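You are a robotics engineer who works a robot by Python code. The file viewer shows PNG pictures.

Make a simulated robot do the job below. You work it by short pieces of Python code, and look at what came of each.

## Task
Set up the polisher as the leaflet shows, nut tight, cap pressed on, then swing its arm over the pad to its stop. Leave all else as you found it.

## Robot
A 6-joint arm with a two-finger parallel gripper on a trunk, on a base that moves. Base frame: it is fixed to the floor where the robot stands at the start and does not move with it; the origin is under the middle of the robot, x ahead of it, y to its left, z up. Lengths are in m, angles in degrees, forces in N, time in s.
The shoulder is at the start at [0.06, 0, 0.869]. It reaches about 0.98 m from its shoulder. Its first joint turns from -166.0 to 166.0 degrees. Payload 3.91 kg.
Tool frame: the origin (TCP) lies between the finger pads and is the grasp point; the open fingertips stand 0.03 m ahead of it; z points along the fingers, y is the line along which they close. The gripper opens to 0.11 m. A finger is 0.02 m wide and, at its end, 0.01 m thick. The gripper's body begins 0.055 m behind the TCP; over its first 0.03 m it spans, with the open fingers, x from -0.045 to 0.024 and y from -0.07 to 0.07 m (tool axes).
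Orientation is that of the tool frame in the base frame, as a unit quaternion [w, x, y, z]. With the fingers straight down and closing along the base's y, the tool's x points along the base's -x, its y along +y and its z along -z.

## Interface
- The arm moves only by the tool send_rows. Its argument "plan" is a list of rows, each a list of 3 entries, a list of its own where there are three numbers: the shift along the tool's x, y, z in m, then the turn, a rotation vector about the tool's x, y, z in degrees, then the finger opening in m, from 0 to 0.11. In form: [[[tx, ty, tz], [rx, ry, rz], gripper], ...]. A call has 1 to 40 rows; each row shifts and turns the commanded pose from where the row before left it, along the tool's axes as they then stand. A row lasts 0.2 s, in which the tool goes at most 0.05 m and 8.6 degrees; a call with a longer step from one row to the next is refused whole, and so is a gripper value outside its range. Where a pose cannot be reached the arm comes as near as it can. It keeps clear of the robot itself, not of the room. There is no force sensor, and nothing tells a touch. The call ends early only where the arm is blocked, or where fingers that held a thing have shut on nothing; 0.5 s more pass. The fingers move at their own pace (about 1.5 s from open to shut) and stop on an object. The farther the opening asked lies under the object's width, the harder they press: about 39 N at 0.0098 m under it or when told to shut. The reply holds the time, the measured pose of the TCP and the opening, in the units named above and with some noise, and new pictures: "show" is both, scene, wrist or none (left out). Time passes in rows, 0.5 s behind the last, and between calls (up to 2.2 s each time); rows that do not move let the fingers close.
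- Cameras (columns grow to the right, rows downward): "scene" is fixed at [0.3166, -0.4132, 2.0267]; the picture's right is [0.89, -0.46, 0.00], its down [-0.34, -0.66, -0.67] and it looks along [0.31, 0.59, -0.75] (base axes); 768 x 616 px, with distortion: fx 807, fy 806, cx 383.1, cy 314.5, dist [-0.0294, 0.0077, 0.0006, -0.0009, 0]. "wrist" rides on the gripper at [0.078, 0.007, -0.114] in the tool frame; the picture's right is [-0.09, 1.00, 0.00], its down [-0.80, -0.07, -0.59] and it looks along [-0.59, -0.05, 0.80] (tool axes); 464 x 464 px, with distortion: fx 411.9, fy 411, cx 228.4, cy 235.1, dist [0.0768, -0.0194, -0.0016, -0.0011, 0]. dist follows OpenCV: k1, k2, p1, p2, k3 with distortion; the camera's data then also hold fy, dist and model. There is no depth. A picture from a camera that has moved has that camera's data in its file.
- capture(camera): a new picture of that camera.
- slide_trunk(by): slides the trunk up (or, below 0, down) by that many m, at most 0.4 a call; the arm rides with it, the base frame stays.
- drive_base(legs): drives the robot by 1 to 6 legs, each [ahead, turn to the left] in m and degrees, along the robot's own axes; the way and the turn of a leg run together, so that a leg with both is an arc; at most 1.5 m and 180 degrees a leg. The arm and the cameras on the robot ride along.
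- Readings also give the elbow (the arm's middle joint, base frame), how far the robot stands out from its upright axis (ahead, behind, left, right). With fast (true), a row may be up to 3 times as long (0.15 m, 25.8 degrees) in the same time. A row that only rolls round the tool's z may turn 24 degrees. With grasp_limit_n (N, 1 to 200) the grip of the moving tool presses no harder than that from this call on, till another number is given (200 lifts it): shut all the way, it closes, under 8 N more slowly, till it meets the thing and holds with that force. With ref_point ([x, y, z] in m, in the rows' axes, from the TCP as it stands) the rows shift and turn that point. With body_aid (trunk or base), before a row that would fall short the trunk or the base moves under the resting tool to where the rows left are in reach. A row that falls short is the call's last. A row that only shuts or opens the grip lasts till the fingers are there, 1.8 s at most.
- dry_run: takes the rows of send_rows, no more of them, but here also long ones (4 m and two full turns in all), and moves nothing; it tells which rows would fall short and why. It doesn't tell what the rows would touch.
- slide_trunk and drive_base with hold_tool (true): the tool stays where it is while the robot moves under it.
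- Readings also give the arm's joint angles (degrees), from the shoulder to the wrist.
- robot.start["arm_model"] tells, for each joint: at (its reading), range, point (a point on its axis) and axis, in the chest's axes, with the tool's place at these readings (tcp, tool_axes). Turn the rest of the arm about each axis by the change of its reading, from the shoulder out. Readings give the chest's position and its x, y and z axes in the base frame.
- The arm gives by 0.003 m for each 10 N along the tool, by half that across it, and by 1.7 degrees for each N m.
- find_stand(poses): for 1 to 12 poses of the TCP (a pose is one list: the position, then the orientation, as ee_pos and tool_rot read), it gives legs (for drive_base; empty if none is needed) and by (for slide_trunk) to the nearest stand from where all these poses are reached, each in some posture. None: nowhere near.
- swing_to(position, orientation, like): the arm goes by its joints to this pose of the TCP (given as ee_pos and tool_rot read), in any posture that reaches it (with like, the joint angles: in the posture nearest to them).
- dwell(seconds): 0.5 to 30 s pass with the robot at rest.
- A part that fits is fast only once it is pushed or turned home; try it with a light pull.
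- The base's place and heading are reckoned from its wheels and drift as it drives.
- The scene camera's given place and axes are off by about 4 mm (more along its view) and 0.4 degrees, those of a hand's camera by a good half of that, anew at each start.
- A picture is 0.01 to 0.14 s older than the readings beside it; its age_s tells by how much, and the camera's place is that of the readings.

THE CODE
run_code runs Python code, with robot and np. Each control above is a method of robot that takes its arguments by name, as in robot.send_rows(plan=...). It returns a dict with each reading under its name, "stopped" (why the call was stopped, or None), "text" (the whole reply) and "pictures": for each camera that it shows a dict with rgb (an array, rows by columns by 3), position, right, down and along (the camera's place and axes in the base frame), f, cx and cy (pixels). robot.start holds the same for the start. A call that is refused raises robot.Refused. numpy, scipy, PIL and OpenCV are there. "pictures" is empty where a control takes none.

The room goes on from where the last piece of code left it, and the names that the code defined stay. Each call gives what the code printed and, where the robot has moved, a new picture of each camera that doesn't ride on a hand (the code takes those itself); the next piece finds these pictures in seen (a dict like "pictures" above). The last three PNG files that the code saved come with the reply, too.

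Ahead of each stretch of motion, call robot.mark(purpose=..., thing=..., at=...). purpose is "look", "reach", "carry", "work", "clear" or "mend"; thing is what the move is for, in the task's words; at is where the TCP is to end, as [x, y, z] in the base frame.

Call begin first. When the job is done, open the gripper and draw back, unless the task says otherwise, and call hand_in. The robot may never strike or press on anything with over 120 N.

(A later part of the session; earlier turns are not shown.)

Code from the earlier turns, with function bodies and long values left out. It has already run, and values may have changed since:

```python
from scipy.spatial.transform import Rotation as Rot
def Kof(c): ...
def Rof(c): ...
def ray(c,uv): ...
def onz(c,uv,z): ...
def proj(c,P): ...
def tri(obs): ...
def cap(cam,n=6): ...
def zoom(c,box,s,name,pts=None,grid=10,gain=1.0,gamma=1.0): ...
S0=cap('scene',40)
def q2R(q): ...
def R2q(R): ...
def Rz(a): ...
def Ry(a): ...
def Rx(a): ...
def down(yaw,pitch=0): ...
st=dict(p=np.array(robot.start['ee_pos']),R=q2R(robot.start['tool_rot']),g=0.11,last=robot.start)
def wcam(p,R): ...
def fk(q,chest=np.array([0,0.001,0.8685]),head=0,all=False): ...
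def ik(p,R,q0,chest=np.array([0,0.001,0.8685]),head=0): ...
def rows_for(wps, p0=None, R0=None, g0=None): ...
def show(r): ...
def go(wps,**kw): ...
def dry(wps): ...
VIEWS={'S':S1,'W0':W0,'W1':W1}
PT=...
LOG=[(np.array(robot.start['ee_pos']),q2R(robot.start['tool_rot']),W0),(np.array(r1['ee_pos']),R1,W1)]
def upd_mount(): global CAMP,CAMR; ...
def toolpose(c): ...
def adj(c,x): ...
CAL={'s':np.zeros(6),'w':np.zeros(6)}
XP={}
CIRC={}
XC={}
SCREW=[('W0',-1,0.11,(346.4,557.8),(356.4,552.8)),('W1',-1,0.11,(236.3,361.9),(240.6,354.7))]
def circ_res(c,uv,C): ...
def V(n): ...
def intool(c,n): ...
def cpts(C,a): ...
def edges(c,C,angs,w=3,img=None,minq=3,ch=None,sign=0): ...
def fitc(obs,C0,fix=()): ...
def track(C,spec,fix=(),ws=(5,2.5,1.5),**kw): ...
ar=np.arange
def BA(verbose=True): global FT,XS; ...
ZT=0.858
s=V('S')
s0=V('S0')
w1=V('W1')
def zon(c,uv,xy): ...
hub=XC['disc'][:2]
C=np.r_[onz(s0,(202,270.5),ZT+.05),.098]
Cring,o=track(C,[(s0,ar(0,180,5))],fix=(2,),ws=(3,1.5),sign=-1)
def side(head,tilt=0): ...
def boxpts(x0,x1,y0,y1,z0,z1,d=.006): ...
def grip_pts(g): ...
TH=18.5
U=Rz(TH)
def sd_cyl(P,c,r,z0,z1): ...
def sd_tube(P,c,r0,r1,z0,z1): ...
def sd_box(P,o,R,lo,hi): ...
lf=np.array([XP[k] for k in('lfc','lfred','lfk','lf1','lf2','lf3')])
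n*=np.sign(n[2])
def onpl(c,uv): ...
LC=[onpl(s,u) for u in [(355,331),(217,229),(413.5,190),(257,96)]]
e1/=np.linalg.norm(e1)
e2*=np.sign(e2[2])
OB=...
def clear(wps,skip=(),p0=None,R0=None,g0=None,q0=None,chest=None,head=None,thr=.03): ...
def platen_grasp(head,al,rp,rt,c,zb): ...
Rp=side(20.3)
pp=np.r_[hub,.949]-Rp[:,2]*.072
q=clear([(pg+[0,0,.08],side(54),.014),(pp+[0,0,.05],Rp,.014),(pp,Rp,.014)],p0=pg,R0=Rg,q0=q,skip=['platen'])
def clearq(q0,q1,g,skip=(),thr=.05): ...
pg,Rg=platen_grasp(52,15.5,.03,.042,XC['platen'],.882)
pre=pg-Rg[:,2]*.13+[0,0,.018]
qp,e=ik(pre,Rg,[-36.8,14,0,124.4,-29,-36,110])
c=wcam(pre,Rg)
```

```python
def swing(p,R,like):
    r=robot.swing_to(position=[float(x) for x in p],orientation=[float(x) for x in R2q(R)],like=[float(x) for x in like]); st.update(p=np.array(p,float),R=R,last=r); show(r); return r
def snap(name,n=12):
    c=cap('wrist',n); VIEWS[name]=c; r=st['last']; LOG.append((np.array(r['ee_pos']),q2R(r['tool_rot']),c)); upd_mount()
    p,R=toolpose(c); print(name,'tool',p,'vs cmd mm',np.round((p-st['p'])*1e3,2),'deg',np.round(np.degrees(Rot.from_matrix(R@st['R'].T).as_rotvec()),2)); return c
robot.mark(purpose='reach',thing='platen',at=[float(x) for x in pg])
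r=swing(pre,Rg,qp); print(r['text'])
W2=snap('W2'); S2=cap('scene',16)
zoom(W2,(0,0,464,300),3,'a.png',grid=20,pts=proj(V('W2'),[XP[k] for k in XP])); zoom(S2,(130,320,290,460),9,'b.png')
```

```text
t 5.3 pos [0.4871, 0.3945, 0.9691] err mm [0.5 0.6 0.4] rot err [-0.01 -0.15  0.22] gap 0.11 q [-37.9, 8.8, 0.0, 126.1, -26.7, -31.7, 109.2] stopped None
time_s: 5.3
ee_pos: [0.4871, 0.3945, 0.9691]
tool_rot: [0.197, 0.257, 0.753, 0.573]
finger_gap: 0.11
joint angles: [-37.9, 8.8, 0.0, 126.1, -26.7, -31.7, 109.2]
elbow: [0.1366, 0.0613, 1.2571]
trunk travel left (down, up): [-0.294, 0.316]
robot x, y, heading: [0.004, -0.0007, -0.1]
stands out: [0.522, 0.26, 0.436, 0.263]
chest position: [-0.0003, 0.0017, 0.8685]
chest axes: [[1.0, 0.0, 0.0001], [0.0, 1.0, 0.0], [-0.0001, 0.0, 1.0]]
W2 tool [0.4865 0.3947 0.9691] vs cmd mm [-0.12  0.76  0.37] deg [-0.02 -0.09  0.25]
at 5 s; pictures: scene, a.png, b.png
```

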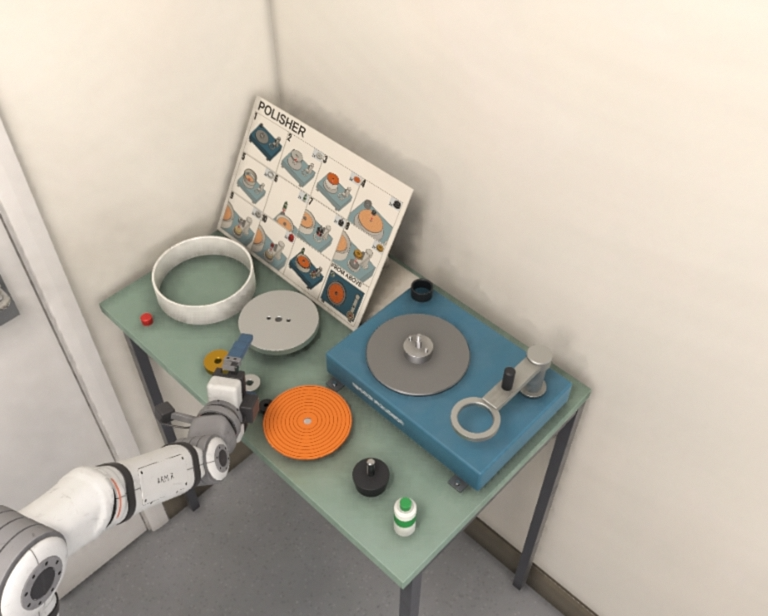

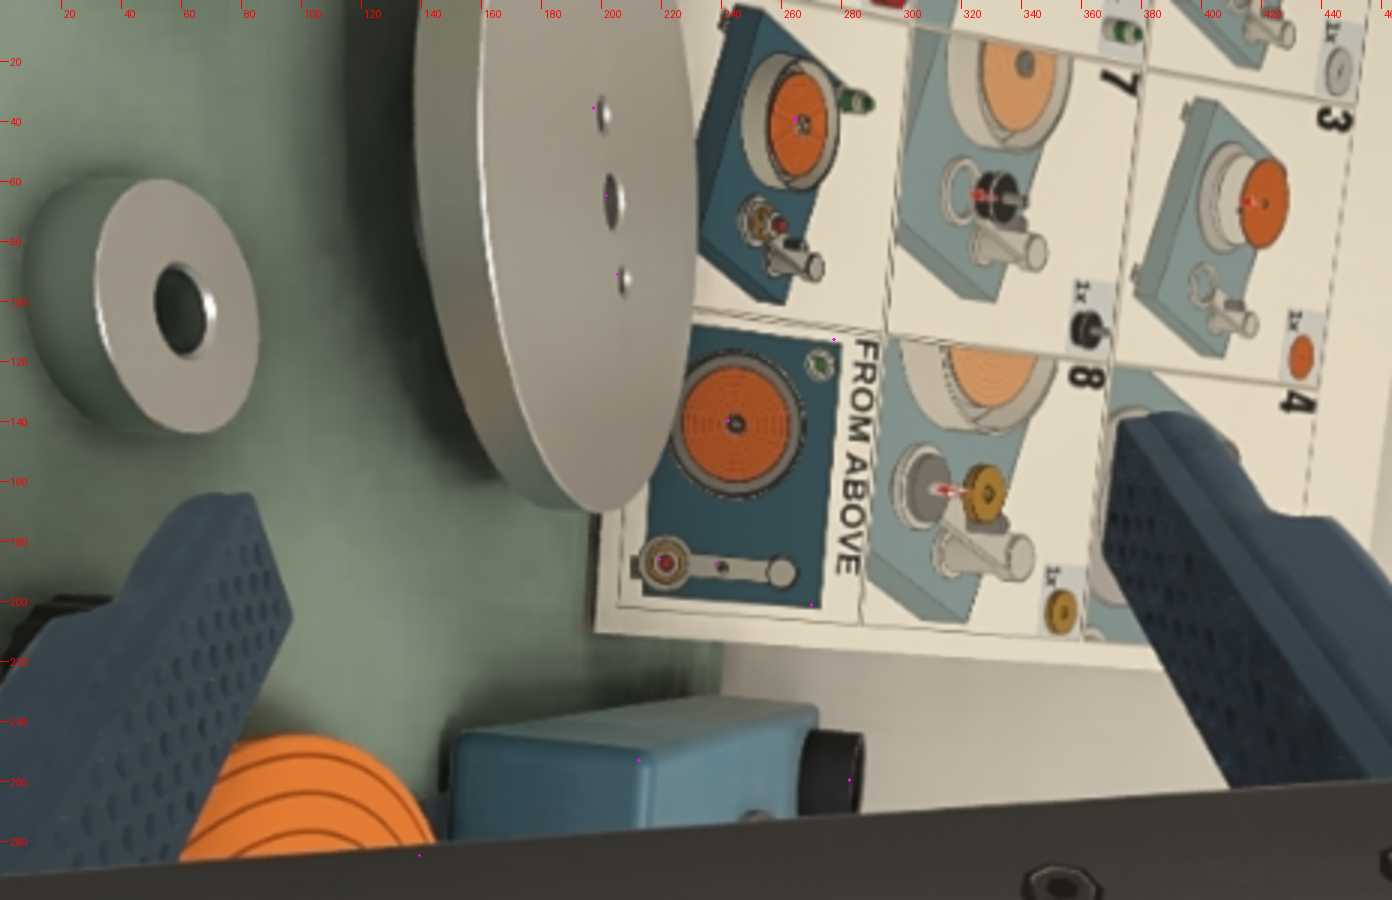

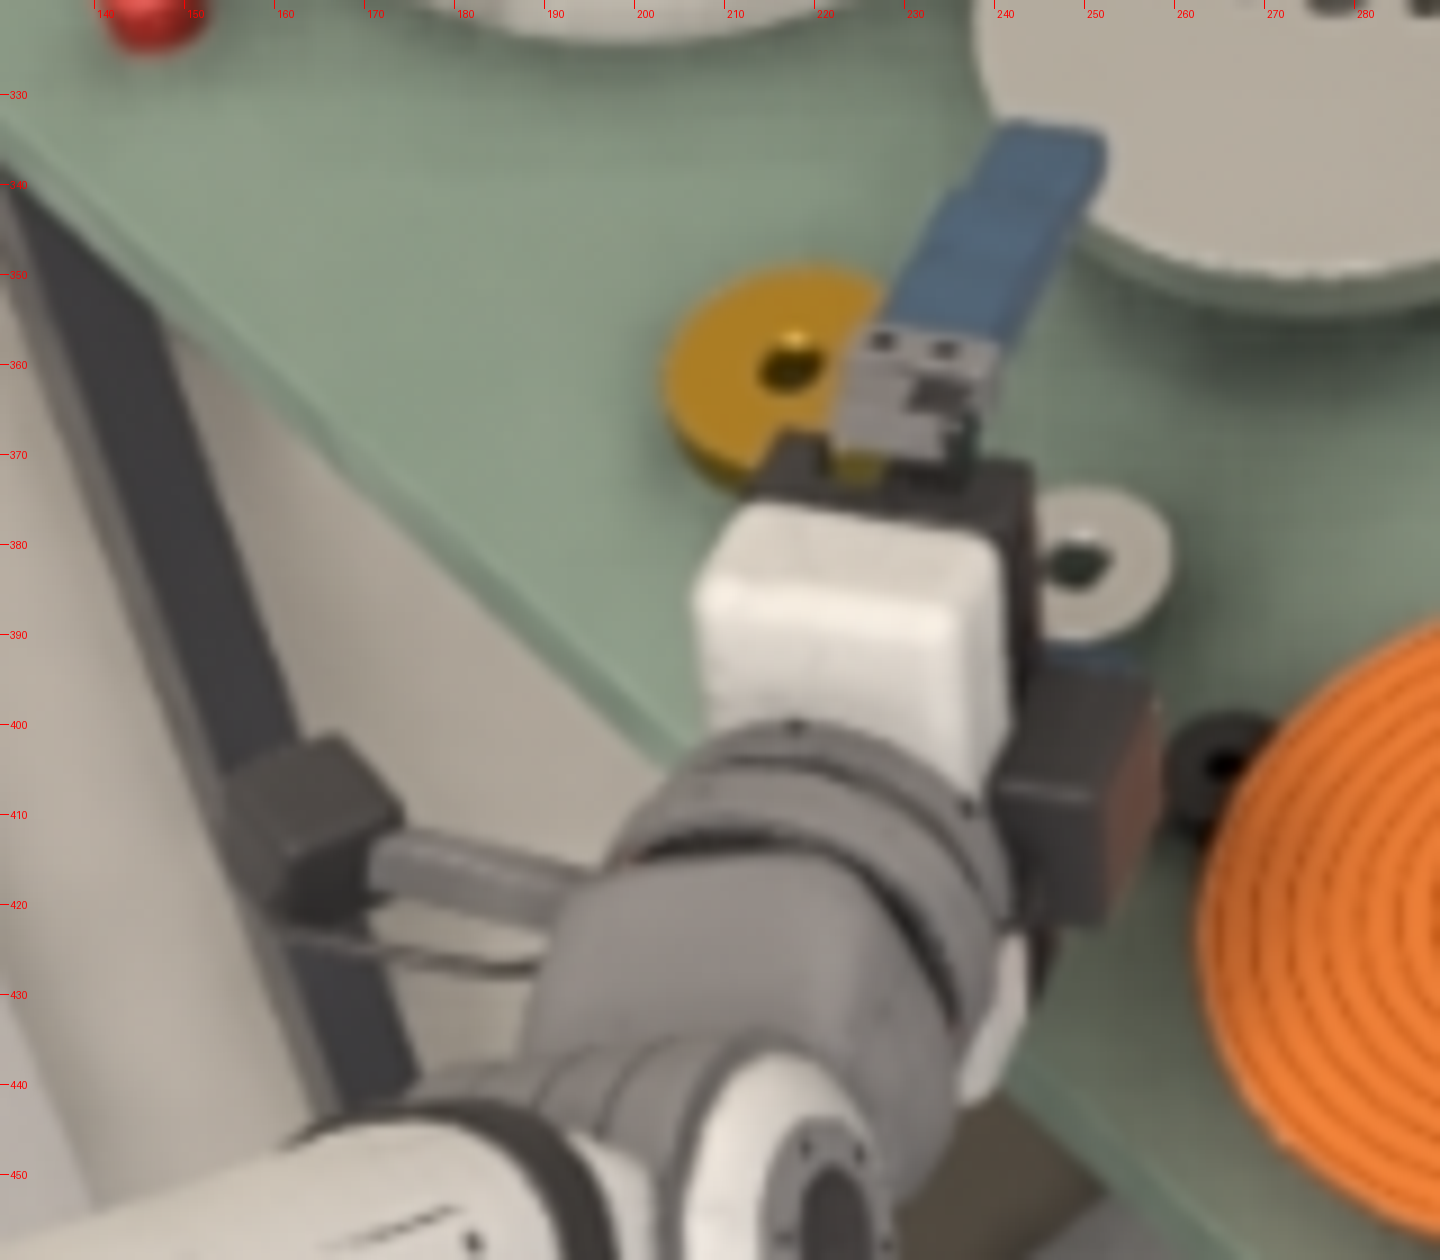

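```python
W2=cap('wrist',40); VIEWS['W2']=W2
zoom(W2,(180,20,300,215),7,'a.png'); zoom(W2,(0,0,200,180),7,'b.png',gamma=.5)
```

```text
at 5 s; pictures: a.png, b.png
```

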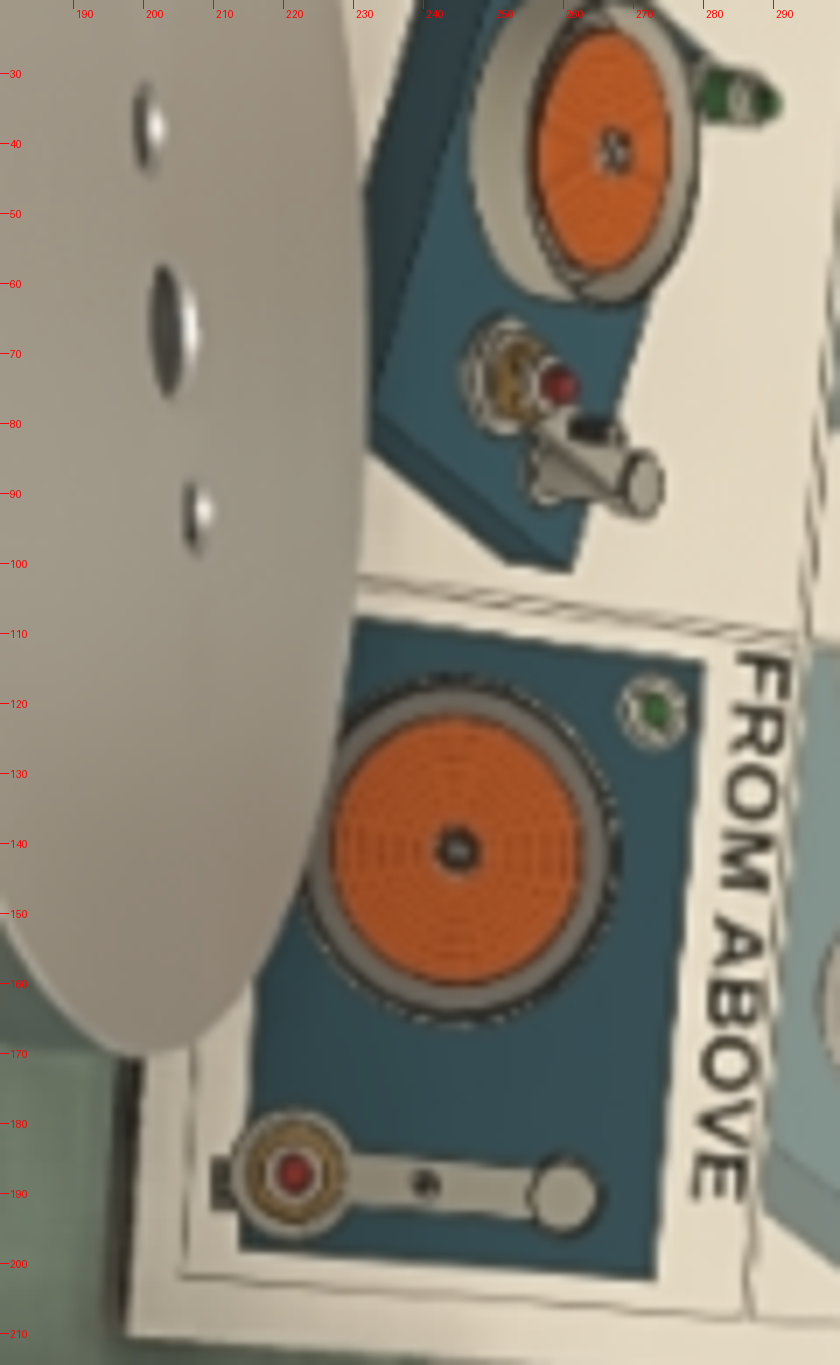

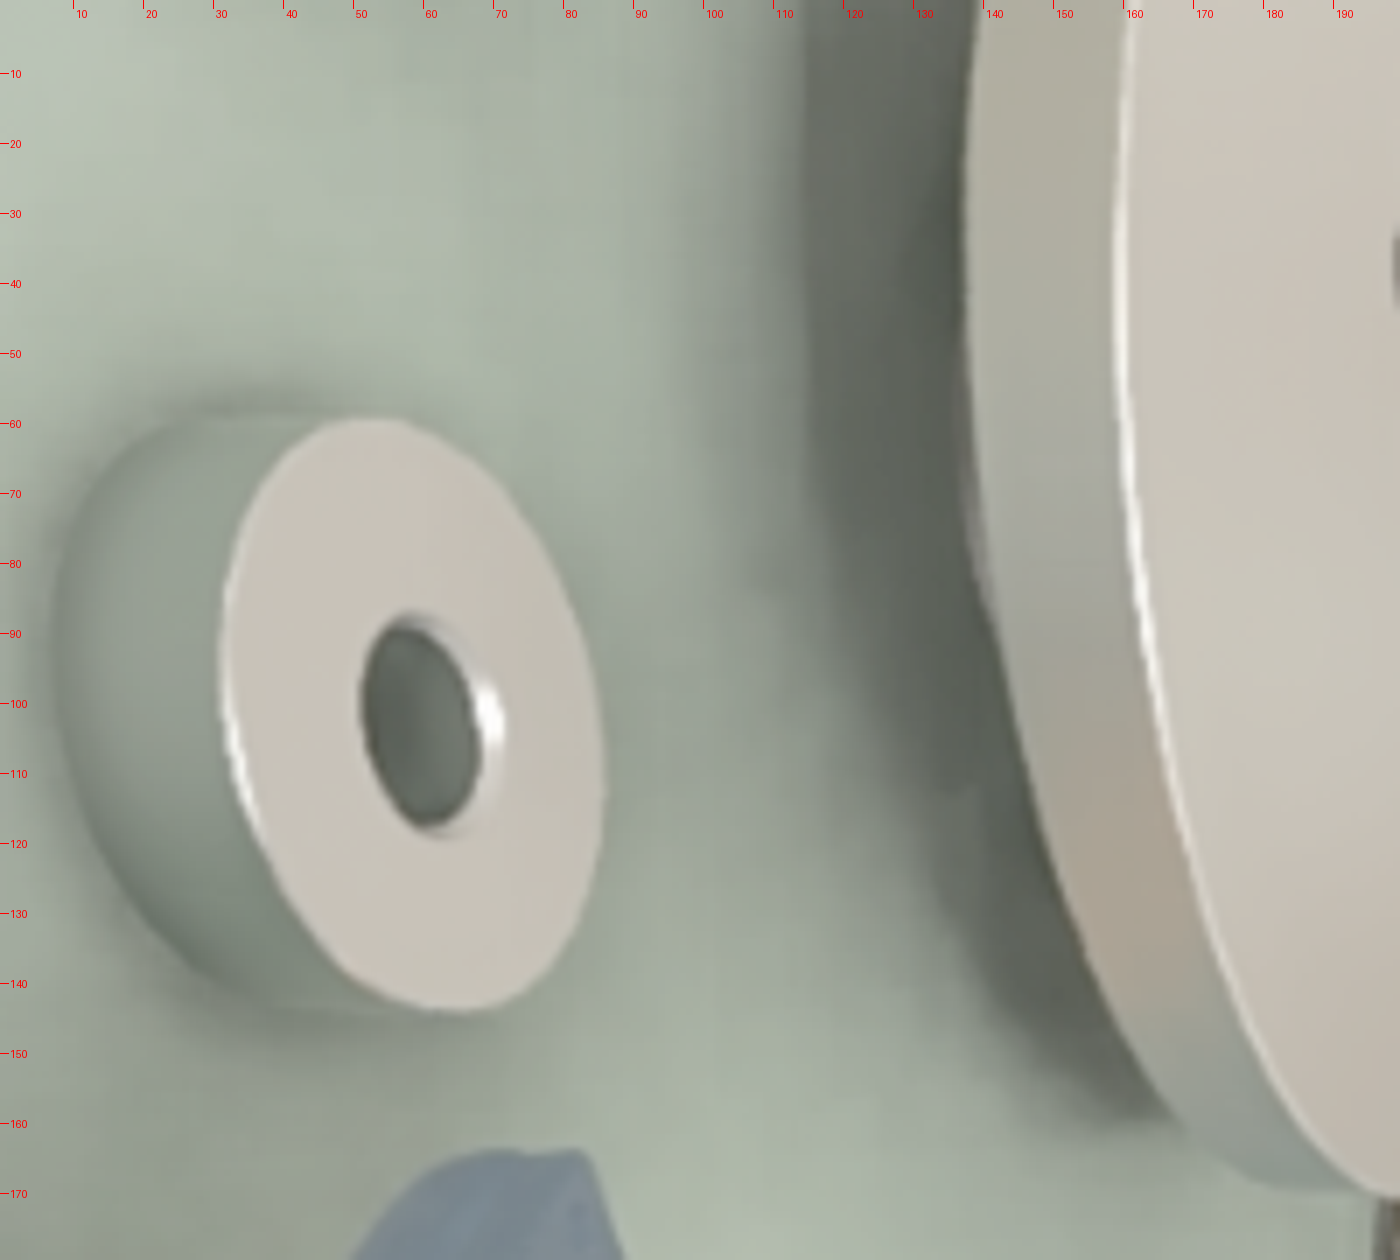

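```python
for k,uv in dict(lfc=(244.9,141),lfred=(221.4,187.2),lfk=(240.3,188.8),lf1=(273.2,202.4),lf2=(280.3,114),lf3=(267.3,41.2),plc=(204.2,66.8),plh1=(200.8,37.8),plh2=(207.8,93.2)).items(): PT[k]['W2']=uv
SCREW.append(('W2',1,.11,(227.6,357.4),(234.6,358.3)))
BA(False)
w2=V('W2'); s=V('S'); s0=V('S0'); w1=V('W1')
CIRC['platen']['W2']=edges(w2,XC['platen'],ar(-45,70,4),2.5)
C,o=track(Csteel,[(s0,ar(-20,170,8)),(w2,ar(-50,130,6)),(w1,ar(-10,80,8))],ws=(4,2,1.5)); XC['steel']=C; CIRC['steel']={'S0':o[0],'W2':o[1],'W1':o[2]}
CIRC['pad']['W2']=edges(w2,XC['pad'],ar(60,115,3),3); print(len(CIRC['pad']['W2']))
BA()
w2=V('W2'); s=V('S'); s0=V('S0'); w1=V('W1')
C=XC['platen'].copy(); C[2]-=.014; Cb,o=track(C,[(w2,ar(190,270,3))],fix=(0,1,3),ws=(2.5,1.5),minq=1.5)
C=XC['steel'].copy(); C[2]-=.012; Cs,o2=track(C,[(w2,ar(170,270,5))],fix=(0,1,3),ws=(3,2),minq=.5,sign=1)
print(onz(w2,(137.5,72),Cs[2]), np.linalg.norm(onz(w2,(137.5,72),Cs[2])[:2]-XC['platen'][:2]))
zoom(W2,(0,0,260,300),5,'a.png',pts=np.r_[o[0],o2[0],CIRC['pad']['W2'],CIRC['platen']['W2'],CIRC['steel']['W2']],gamma=.6)
```

```text
[0.5063 0.4495 0.8734 0.0187] rms 0.12 [24, 30, 11]
19
tips [ 0.2345 -0.1547  0.5392 -0.1616  0.0108  0.1804 -0.14    0.2381]
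screw W0 [-0.0472  0.033   0.1366  0.0361]
screw W1 [-0.081  -0.1639 -0.0333  0.0624]
screw W2 [ 0.0223 -0.001  -0.0336  0.0798]
S {}
W0 {'bcFR': (0.5, -0.1)}
W1 {'screw2': (-0.3, -0.6)}
W2 {}
platen S 72 rms 0.20 mean -0.06; platen W1 49 rms 0.22 mean 0.03; platen W2 28 rms 0.31 mean -0.04; pad S 43 rms 0.24 mean -0.06; pad W1 38 rms 0.15 mean 0.02; pad W2 19 rms 0.19 mean -0.00; disc S 40 rms 0.17 mean 0.02; disc W1 27 rms 0.15 mean -0.01; steel S0 24 rms 0.11 mean 0.02; steel W2 30 rms 0.11 mean -0.00; steel W1 11 rms 0.10 mean -0.00; 
cost 24.367539468293696 s [  2.6241   2.8277 -13.7614] [-0.3133  0.2873  0.1812] w [ 0.7479  1.3308 -3.5295] [-0.118  -0.0922  0.1406] [ 0.0056  0.0159 -0.0486] [0.0097 0.0295 0.0557]
W0 [ 0.1646  0.0052 -0.0508] [-0.0037  0.0303 -0.0001]
W1 [-0.2041  0.0142 -0.0588] [-0.0008 -0.0187  0.004 ]
W2 [-0.0716 -0.0776  0.0193] [ 0.0049 -0.0268 -0.0037]
corner [0.5742 0.0023 0.8606] [1.3 1.1 3.2]
bottletop [0.6193 0.0803 0.939 ] [1.4 1.2 2.8]
pin [0.61   0.1765 0.9226] [1.5 1.9 3.6]
screw [0.7331 0.1057 0.8657] [1.3 1.  1.5]
bcFR [0.7539 0.0786 0.9182] [1.3 1.  1.4]
lfc [0.7265 0.5484 0.9032] [1.4 1.  1. ]
lfred [0.7314 0.499  0.8854] [1.4 0.9 1. ]
lfk [0.7408 0.5023 0.9026] [1.4 0.9 1. ]
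lf1 [0.7623 0.4973 0.9341] [1.4 0.8 0.9]
lf2 [0.7334 0.5833 0.934 ] [1.5 1.  1. ]
lf3 [0.7033 0.6455 0.9164] [1.5 1.3 1.1]
plc [0.6047 0.5432 0.898 ] [1.2 1.  0.9]
plh1 [0.5895 0.5549 0.898 ] [1.2 1.  0.9]
plh2 [0.6199 0.5318 0.8982] [1.2 0.9 0.9]
cup [0.8611 0.4562 0.9417] [1.7 1.2 1.4]
screw2 [0.6423 0.3814 0.8658] [1.2 0.9 1.4]
bcFL [0.6431 0.4118 0.918 ] [1.2 0.9 1.2]
padc [0.5613 0.3181 0.8858] [1.  0.7 1.2]
platen [0.604  0.5427 0.8981 0.0749] [1.  0.7 0.8 0.2]
pad [0.5611 0.3179 0.887  0.075 ] [0.9 0.6 0.7 0.3]
disc [0.7844 0.3339 0.9265 0.0899] [1.2 0.7 1.  0.4]
steel [0.5062 0.4494 0.8733 0.0187] [0.8 0.6 0.7 0.2]
[0.604  0.5427 0.8848 0.0749] rms 0.14 [25]
[0.5062 0.4494 0.8605 0.0187] rms 0.09 [20]
[0.5807 0.5215 0.8605] 0.03154722547795311
at 5 s; pictures: a.png
```

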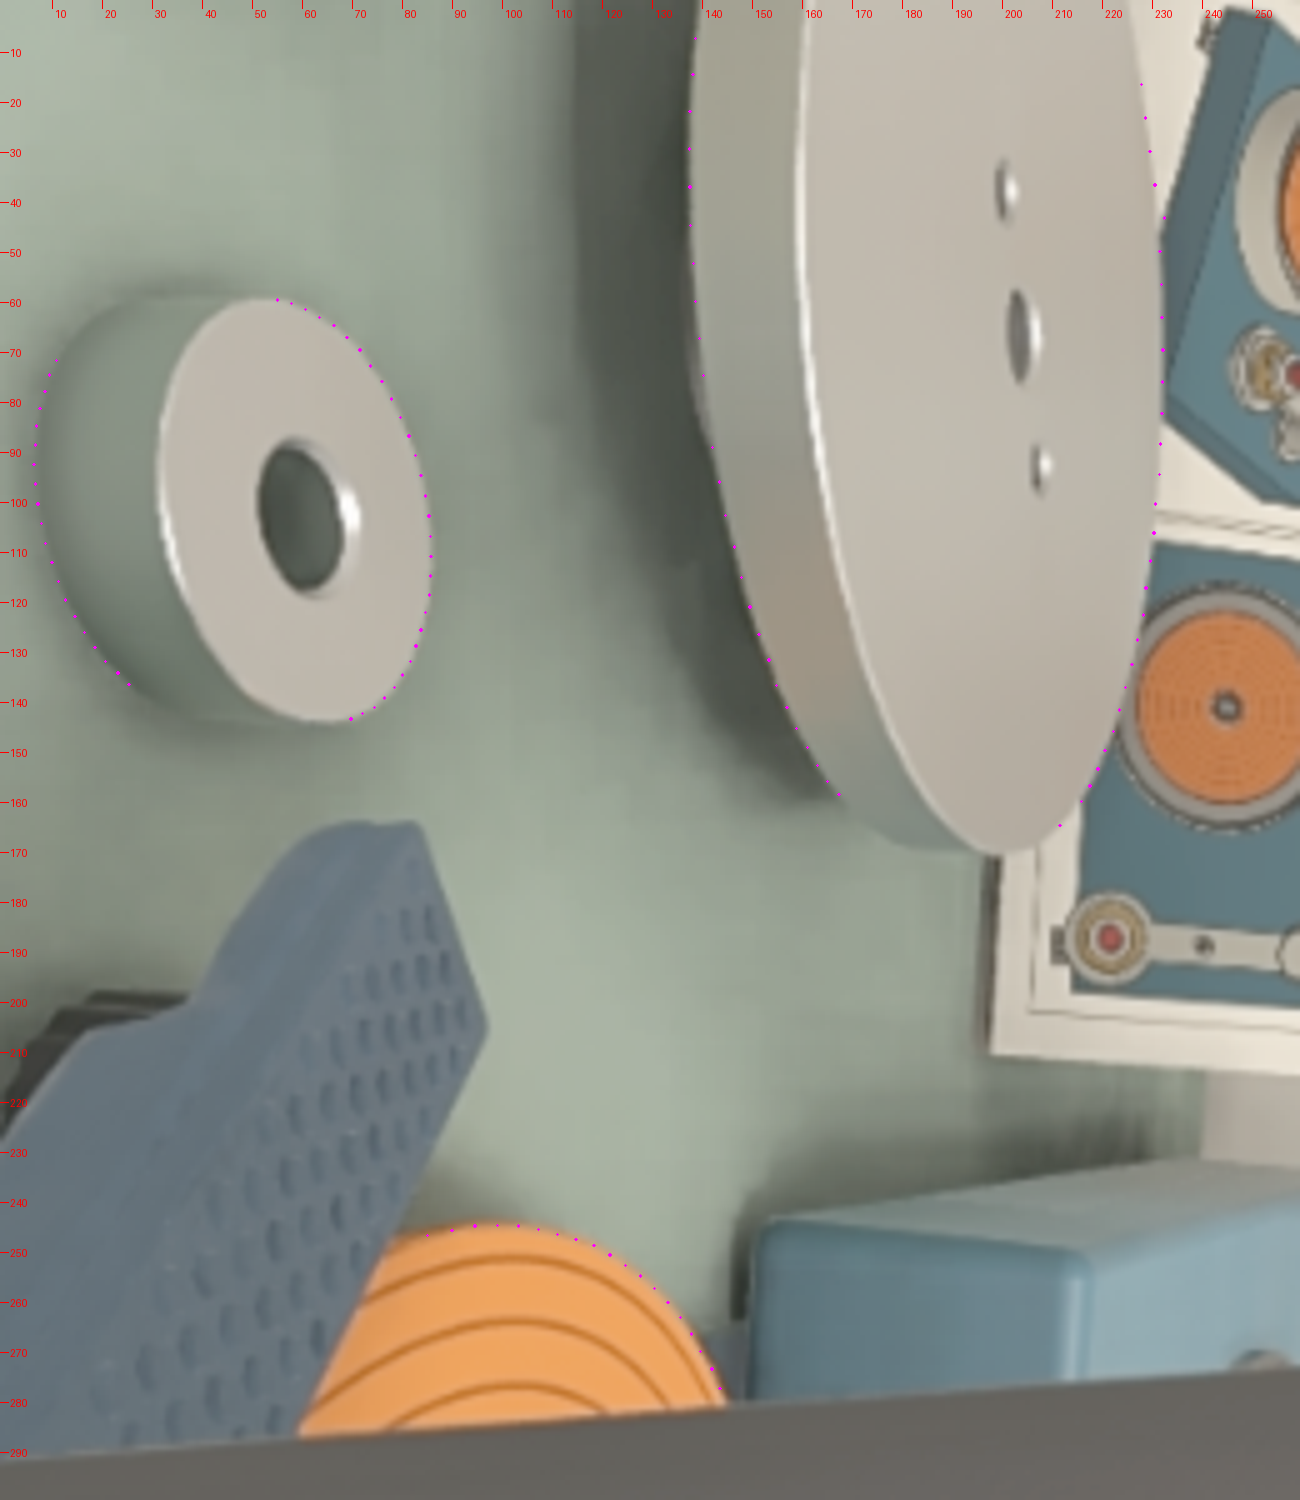

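```python
ZT=.860; hub=XC['disc'][:2]
Csteel=XC['steel']
Cbrass,_=track(np.r_[onz(s0,(217.5,360),.8735),.026],[(s0,ar(0,360,8))],fix=(2,),ws=(2,1.5))
Cnut,_=track(np.r_[onz(s,(265.7,405),.875),.013],[(s,ar(50,170,8))],fix=(2,),ws=(2,1.5))
print(onz(s,(265.5,404.8),.875))
OB.update(base=lambda P:sd_box(P,np.array([.7539,.0786,0]),U,(-.002,-.002,ZT),(.25,.353,.9205)),disc=lambda P:sd_cyl(P,hub,.09,.9,.9265),hub=lambda P:sd_cyl(P,hub,.026,.9,.944),spindle=lambda P:sd_cyl(P,hub,.006,.9,.974),
 platen=lambda P:sd_cyl(P,XC['platen'],.075,.884,.898),rest1=lambda P:sd_cyl(P,XC['platen'],.031,.85,.884),pad=lambda P:sd_cyl(P,XC['pad'],.075,.884,.8875),rest2=lambda P:sd_cyl(P,XC['pad'],.031,.85,.884),
 steel=lambda P:sd_cyl(P,Csteel,.019,ZT,.874),brass=lambda P:sd_cyl(P,Cbrass,.026,ZT,.874),nut=lambda P:sd_cyl(P,Cnut,.014,ZT,.877))
for hd,al,g in[(52,16,.078),(50,16,.078),(51,17,.081)]:
    pg,Rg=platen_grasp(hd,al,.03,.041,XC['platen'],.8855); print(pg)
    q=clear([(pg-Rg[:,2]*.06+[0,0,.003],Rg,g,.012),(pg-Rg[:,2]*.04,Rg,g,.01),(pg,Rg,g,.008)],thr=.015)
```

```text
[0.4733 0.5219 0.8735 0.0258] rms 0.12 [45]
[0.5136 0.3878 0.875  0.0139] rms 0.09 [15]
[0.5129 0.3885 0.875 ]
[0.5639 0.4913 0.9201]
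{('fing', 'steel'): 3.8, ('body', 'pad'): 11.5, ('fing', 'platen'): 1.7, ('body', 'nut'): 12.6, ('fing', 'table'): 4.4, ('body', 'steel'): 6.8}
15 rows; q end [-41.2  27.2   0.  106.9 -21.5 -29.6 105.9   0. ] 
 min [-41.  10.   0. 107. -26. -32. 106.   0.] max [-38.  27.   0. 125. -22. -30. 109.   0.] maxstep [0. 2. 0. 1. 1. 0. 0. 0.]
[0.5621 0.4927 0.9201]
{('fing', 'steel'): 3.6, ('fing', 'platen'): 1.7, ('body', 'nut'): 12.6, ('fing', 'table'): 4.4, ('body', 'steel'): 6.8}
15 rows; q end [-42.3  27.1   0.  107.2 -15.7 -29.  101.6   0. ] 
 min [-42.  10.   0. 107. -25. -32. 102.   0.] max [-38.  27.   0. 125. -16. -29. 108.   0.] maxstep [1. 1. 0. 1. 2. 0. 1. 0.]
[0.5634 0.4925 0.9217]
{('fing', 'steel'): 4.5, ('fing', 'platen'): 1.4, ('fing', 'table'): 4.7, ('body', 'steel'): 9.7}
15 rows; q end [-41.8  26.9   0.  106.5 -19.6 -27.6 104.8   0. ] 
 min [-42.  10.   0. 107. -26. -32. 105.   0.] max [-38.  27.   0. 125. -20. -28. 109.   0.] maxstep [0. 1. 0. 2. 1. 0. 1. 0.]
at 5 s; pictures: none, as the robot has not moved
```

```python
pg,Rg=platen_grasp(51,16,.03,.041,XC['platen'],.8855); g=.080
r=go([(pg-Rg[:,2]*.06+[0,0,.004],Rg,g,.012),(pg-Rg[:,2]*.04,Rg,g,.01),(pg,Rg,g,.008)])
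W3=snap('W3'); S3=cap('scene',8)
zoom(W3,(0,0,464,300),3,'a.png',grid=20,pts=proj(V('W3'),np.r_[cpts(XC['platen'],ar(0,360,5)),cpts(XC['platen']-[0,0,.014,0],ar(0,360,5))])); zoom(S3,(180,280,360,440),7,'b.png',pts=proj(s,cpts(XC['platen'],ar(0,360,5))))
```

```text
t 8.7 pos [0.5613, 0.4912, 0.9186] err mm [-1.7 -0.8 -1.5] rot err [ 0.01 -0.13  0.15] gap 0.0799 q [-41.8, 27.2, 0.0, 107.1, -18.8, -29.3, 103.7] stopped None
W3 tool [0.5618 0.4914 0.9195] vs cmd mm [-1.26 -0.58 -0.6 ] deg [-0.13 -0.14  0.22]
at 9 s; pictures: scene, a.png, b.png
```

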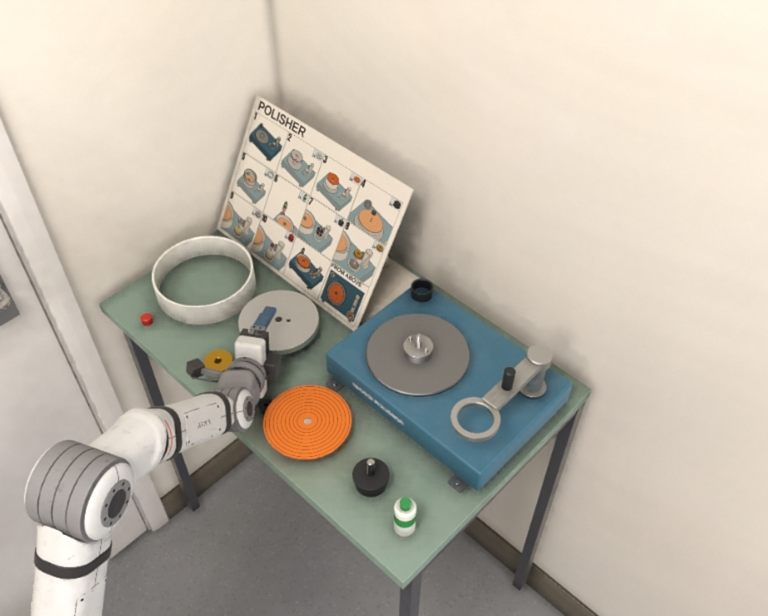

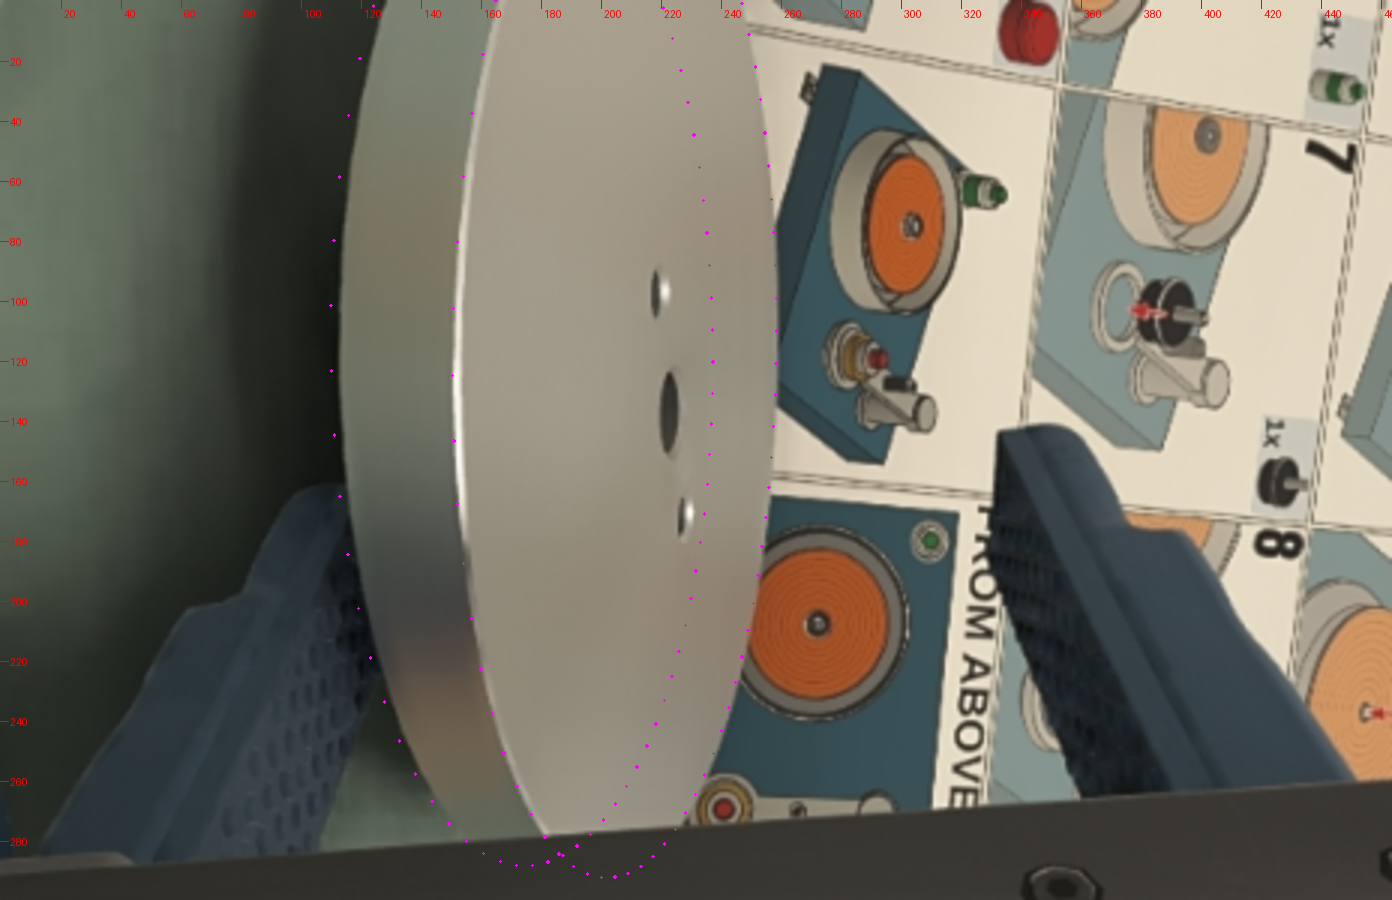

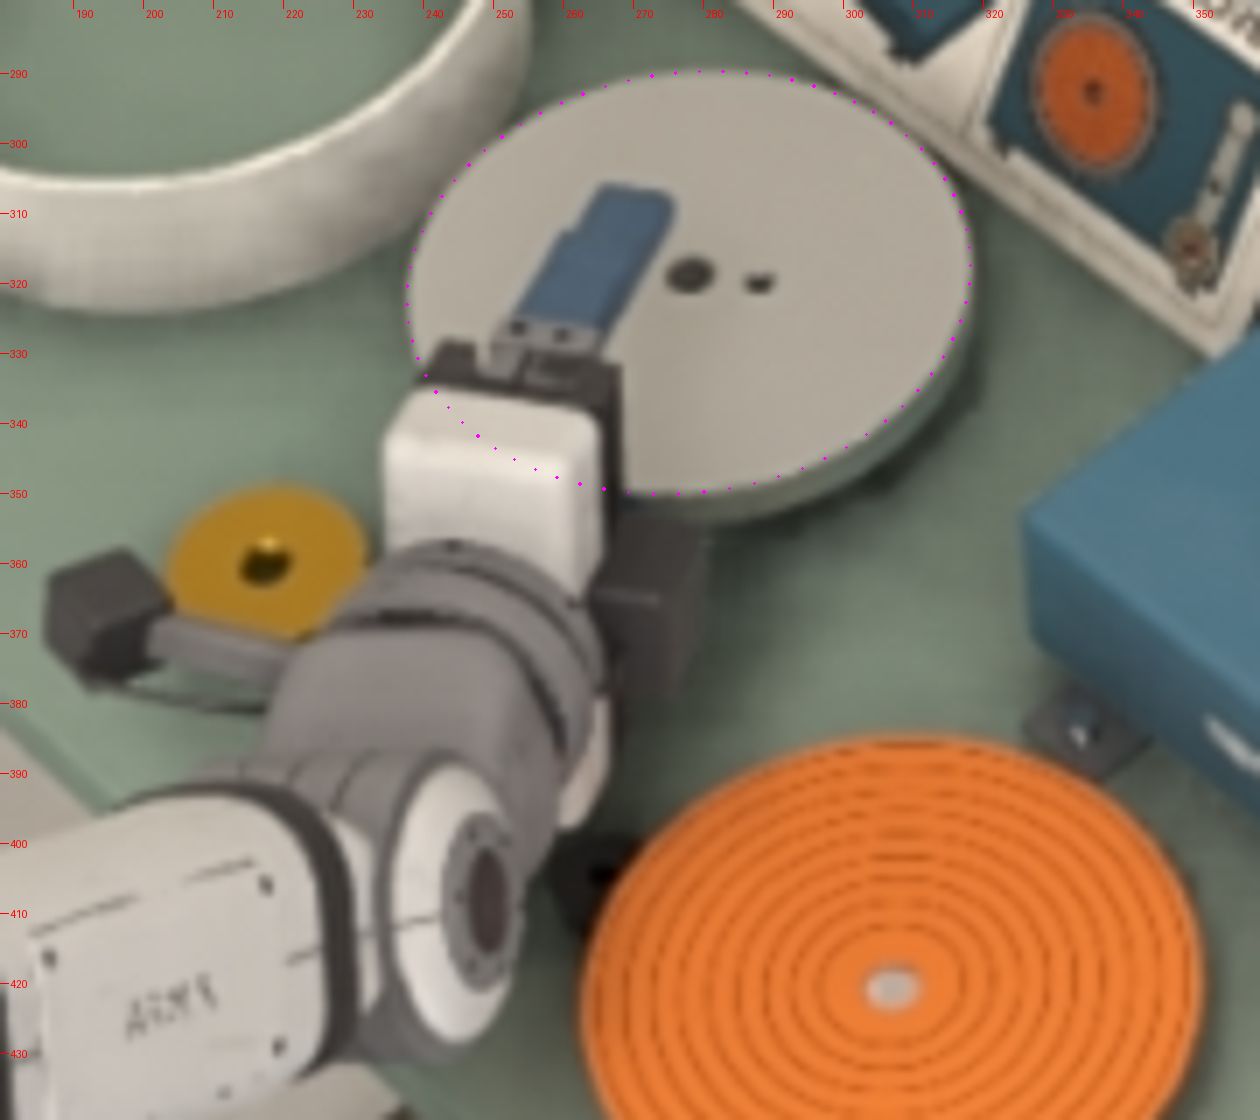

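```python
zoom(W3,(205,55,335,285),6,'c.png')
r=go([(None,None,0.0)])
W4=snap('W4'); S4=cap('scene',8); del VIEWS['W4']
zoom(W4,(0,0,464,300),3,'a.png',grid=20); zoom(S4,(180,270,360,430),7,'b.png')
```

```text
t 10.1 pos [0.5636, 0.4913, 0.9187] err mm [ 0.6 -0.7 -1.4] rot err [ 0.4  -0.27  0.16] gap 0.0139 q [-41.7, 27.3, 0.0, 107.3, -18.6, -30.1, 103.6] stopped None
W4 tool [0.5621 0.4909 0.9186] vs cmd mm [-0.93 -1.11 -1.5 ] deg [ 0.29 -0.25  0.16]
at 10 s; pictures: scene, c.png, a.png, b.png
```

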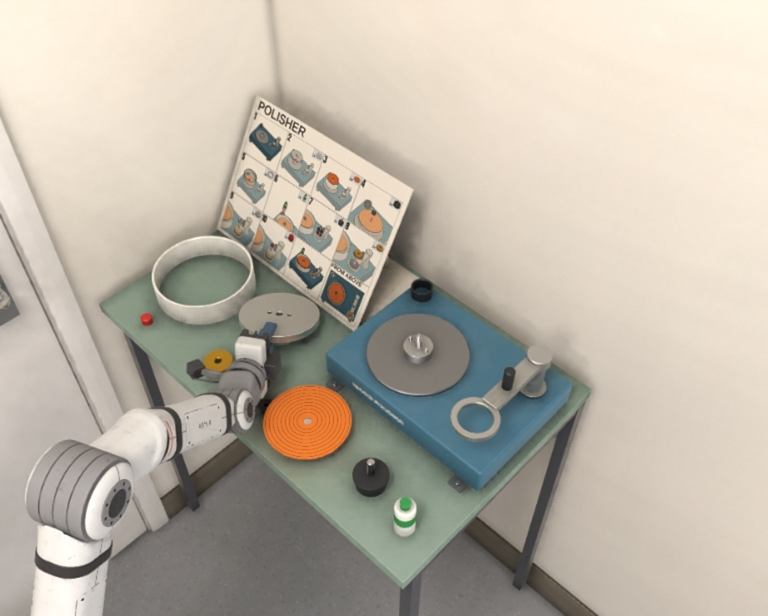

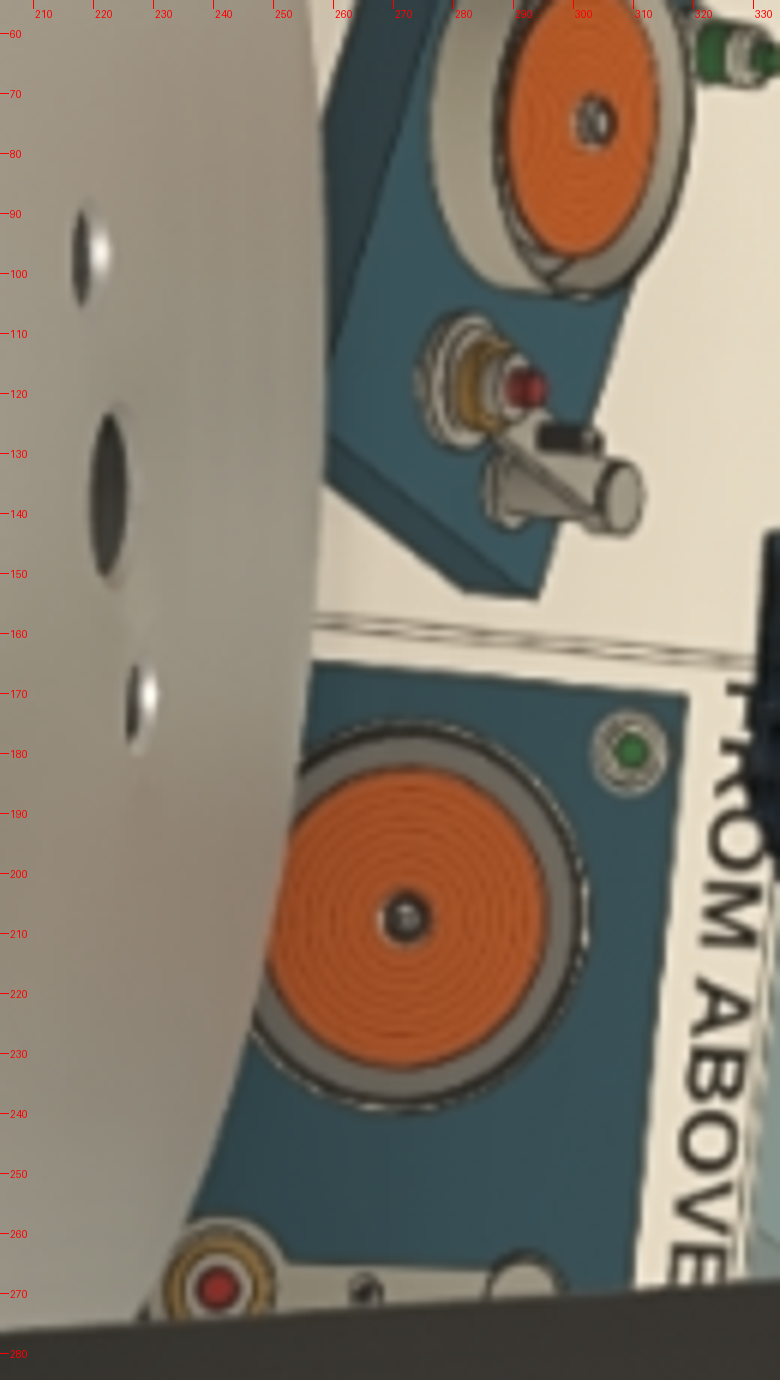

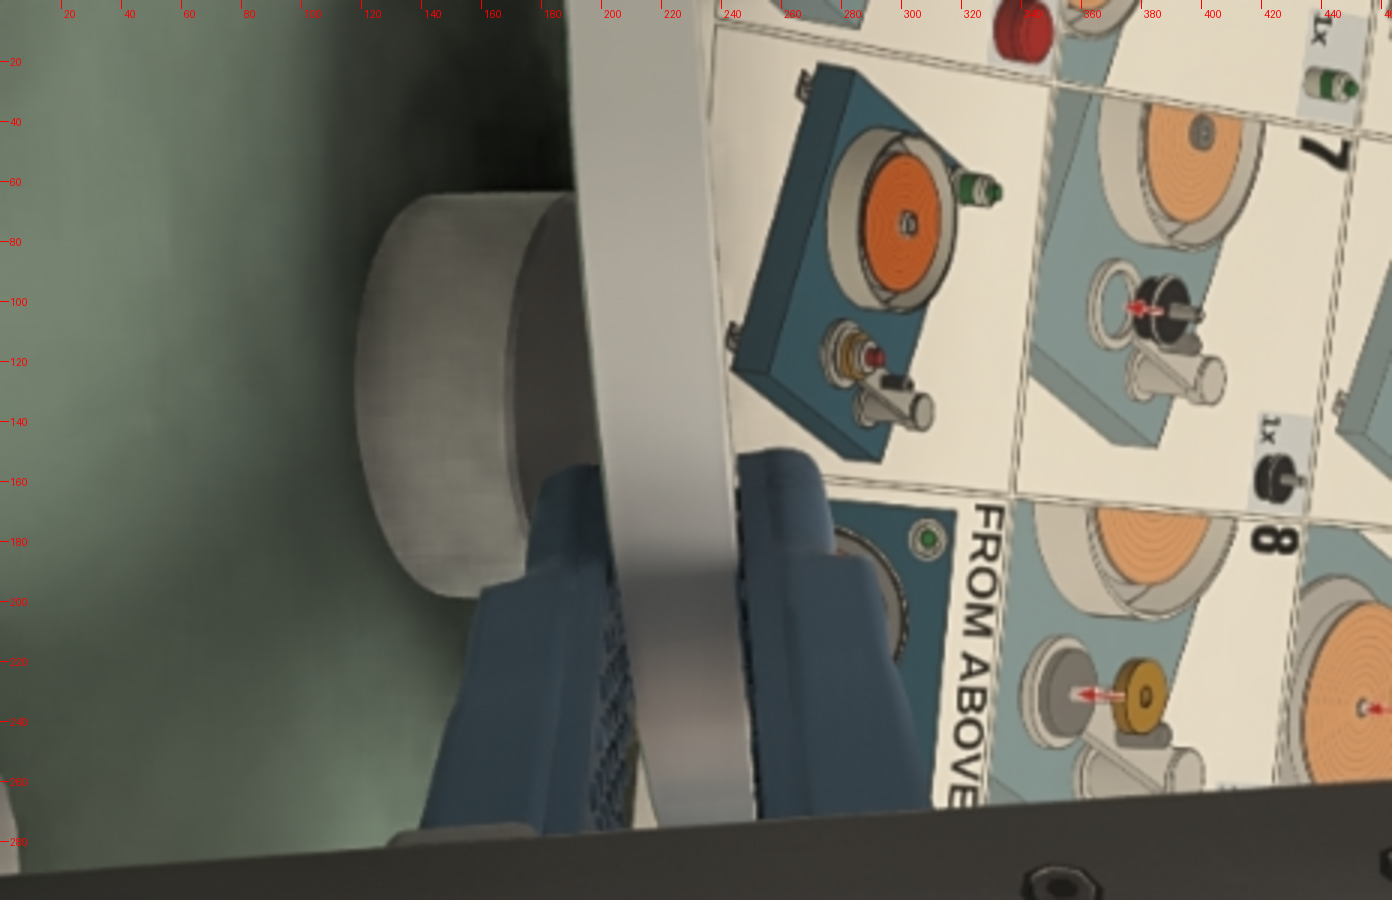

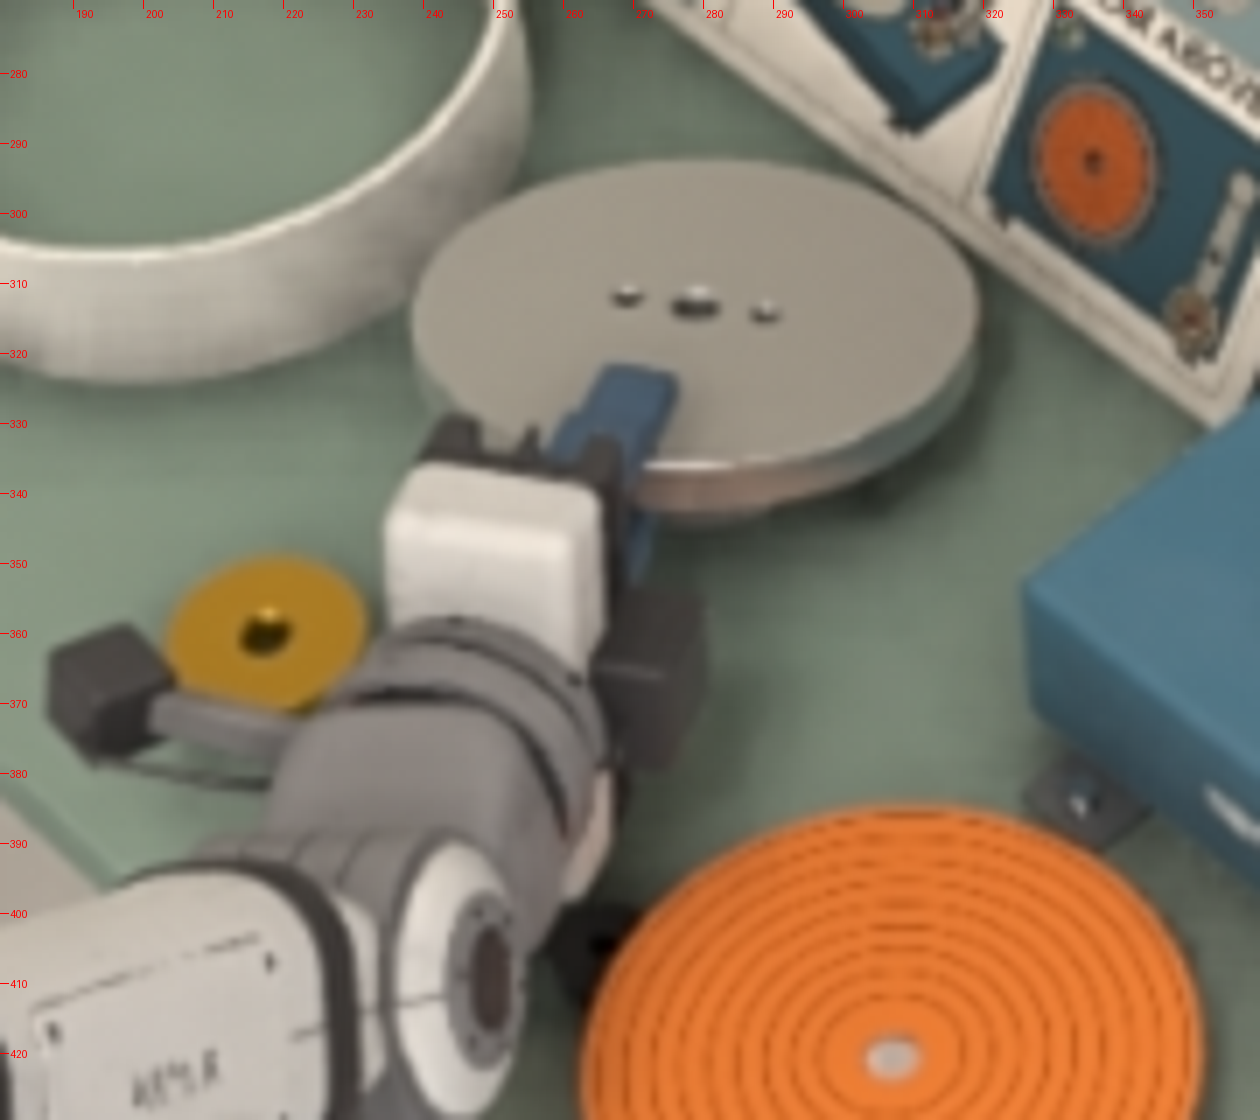

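```python
for k,uv in dict(lfc=(272.2,207.2),lfred=(240.7,269.2),lfk=(265.3,269.8),lf2=(319.2,170.3),lf3=(303.4,74.8),plc=(223.2,136.8),plh1=(219.2,97),plh2=(228,171.7)).items(): PT[k]['W3']=uv
SCREW.append(('W3',1,.08,(253.5,326.3),(259.9,327.3)))
CIRC['platen']['W3']=edges(V('W3'),XC['platen'],ar(-30,85,4),2.5)
BA(False); print(CAL, XC, XP['plh1'],XP['plh2'])
s=V('S'); s0=V('S0'); w1=V('W1'); hub=XC['disc'][:2]
_gp=grip_pts; HELD=[None]
def grip_pts(g):
    d=_gp(g)
    if HELD[0] is not None: d=_gp(HELD[0][1]); d['held']=HELD[0][0]
    return d
a=np.radians(ar(0,360,5)); HELD[0]=(np.concatenate([np.c_[r*np.cos(a),np.full(len(a),y),.071+r*np.sin(a)] for y in(-.007,.007) for r in(.075,.05,.025,.001)]),.014)
Rp=side(17.0,-.5); pp=np.r_[hub,.993]-Rp[:,2]*.071
wp=[(pg+[0,0,.025],side(51,14),None,.009),(pg+[.005,-.02,.07],side(48,4),None,.018,4),(np.array([.62,.40,1.0]),side(36,0),None,.028,4),(pp+[-.02,.02,.004],side(20,-.5),None,.028,4),(pp,Rp,None,.012)]
q=clear(wp)
```

```text
{'s': array([ 0.0029,  0.0034, -0.0132, -0.0052,  0.0049,  0.0038]), 'w': array([ 0.0008,  0.0013, -0.0034, -0.0021, -0.0021,  0.0031])} {'platen': array([0.604 , 0.5423, 0.8983, 0.0748]), 'pad': array([0.5612, 0.3179, 0.8871, 0.0749]), 'disc': array([0.7843, 0.3336, 0.9265, 0.0899]), 'steel': array([0.5063, 0.4493, 0.8735, 0.0187])} [0.5897 0.5547 0.898 ] [0.62   0.5315 0.8983]
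{('fing', 'platen'): 1.3, ('fing', 'rest1'): 18.5, ('body', 'table'): 24.6, ('body', 'pad'): 16.1, ('body', 'steel'): 10.6, ('body', 'nut'): 16.1, ('held', 'table'): 18.1, ('held', 'platen'): -6.9, ('held', 'ring'): 23.1, ('held', 'leaflet'): 28.3, ('held', 'rest1'): 7.6, ('held', 'spindle'): 12.0, ('body', 'base'): 19.0}
18 rows; q end [-28.7  27.9   0.  103.1  17.2 -42.8  77.1   0. ] 
 min [-42.  22.   0. 103. -19. -43.  77.   0.] max [-29.  28.   0. 111.  17. -29. 104.   0.] maxstep [1. 1. 0. 2. 3. 3. 3. 0.]
at 10 s; pictures: none, as the robot has not moved
```

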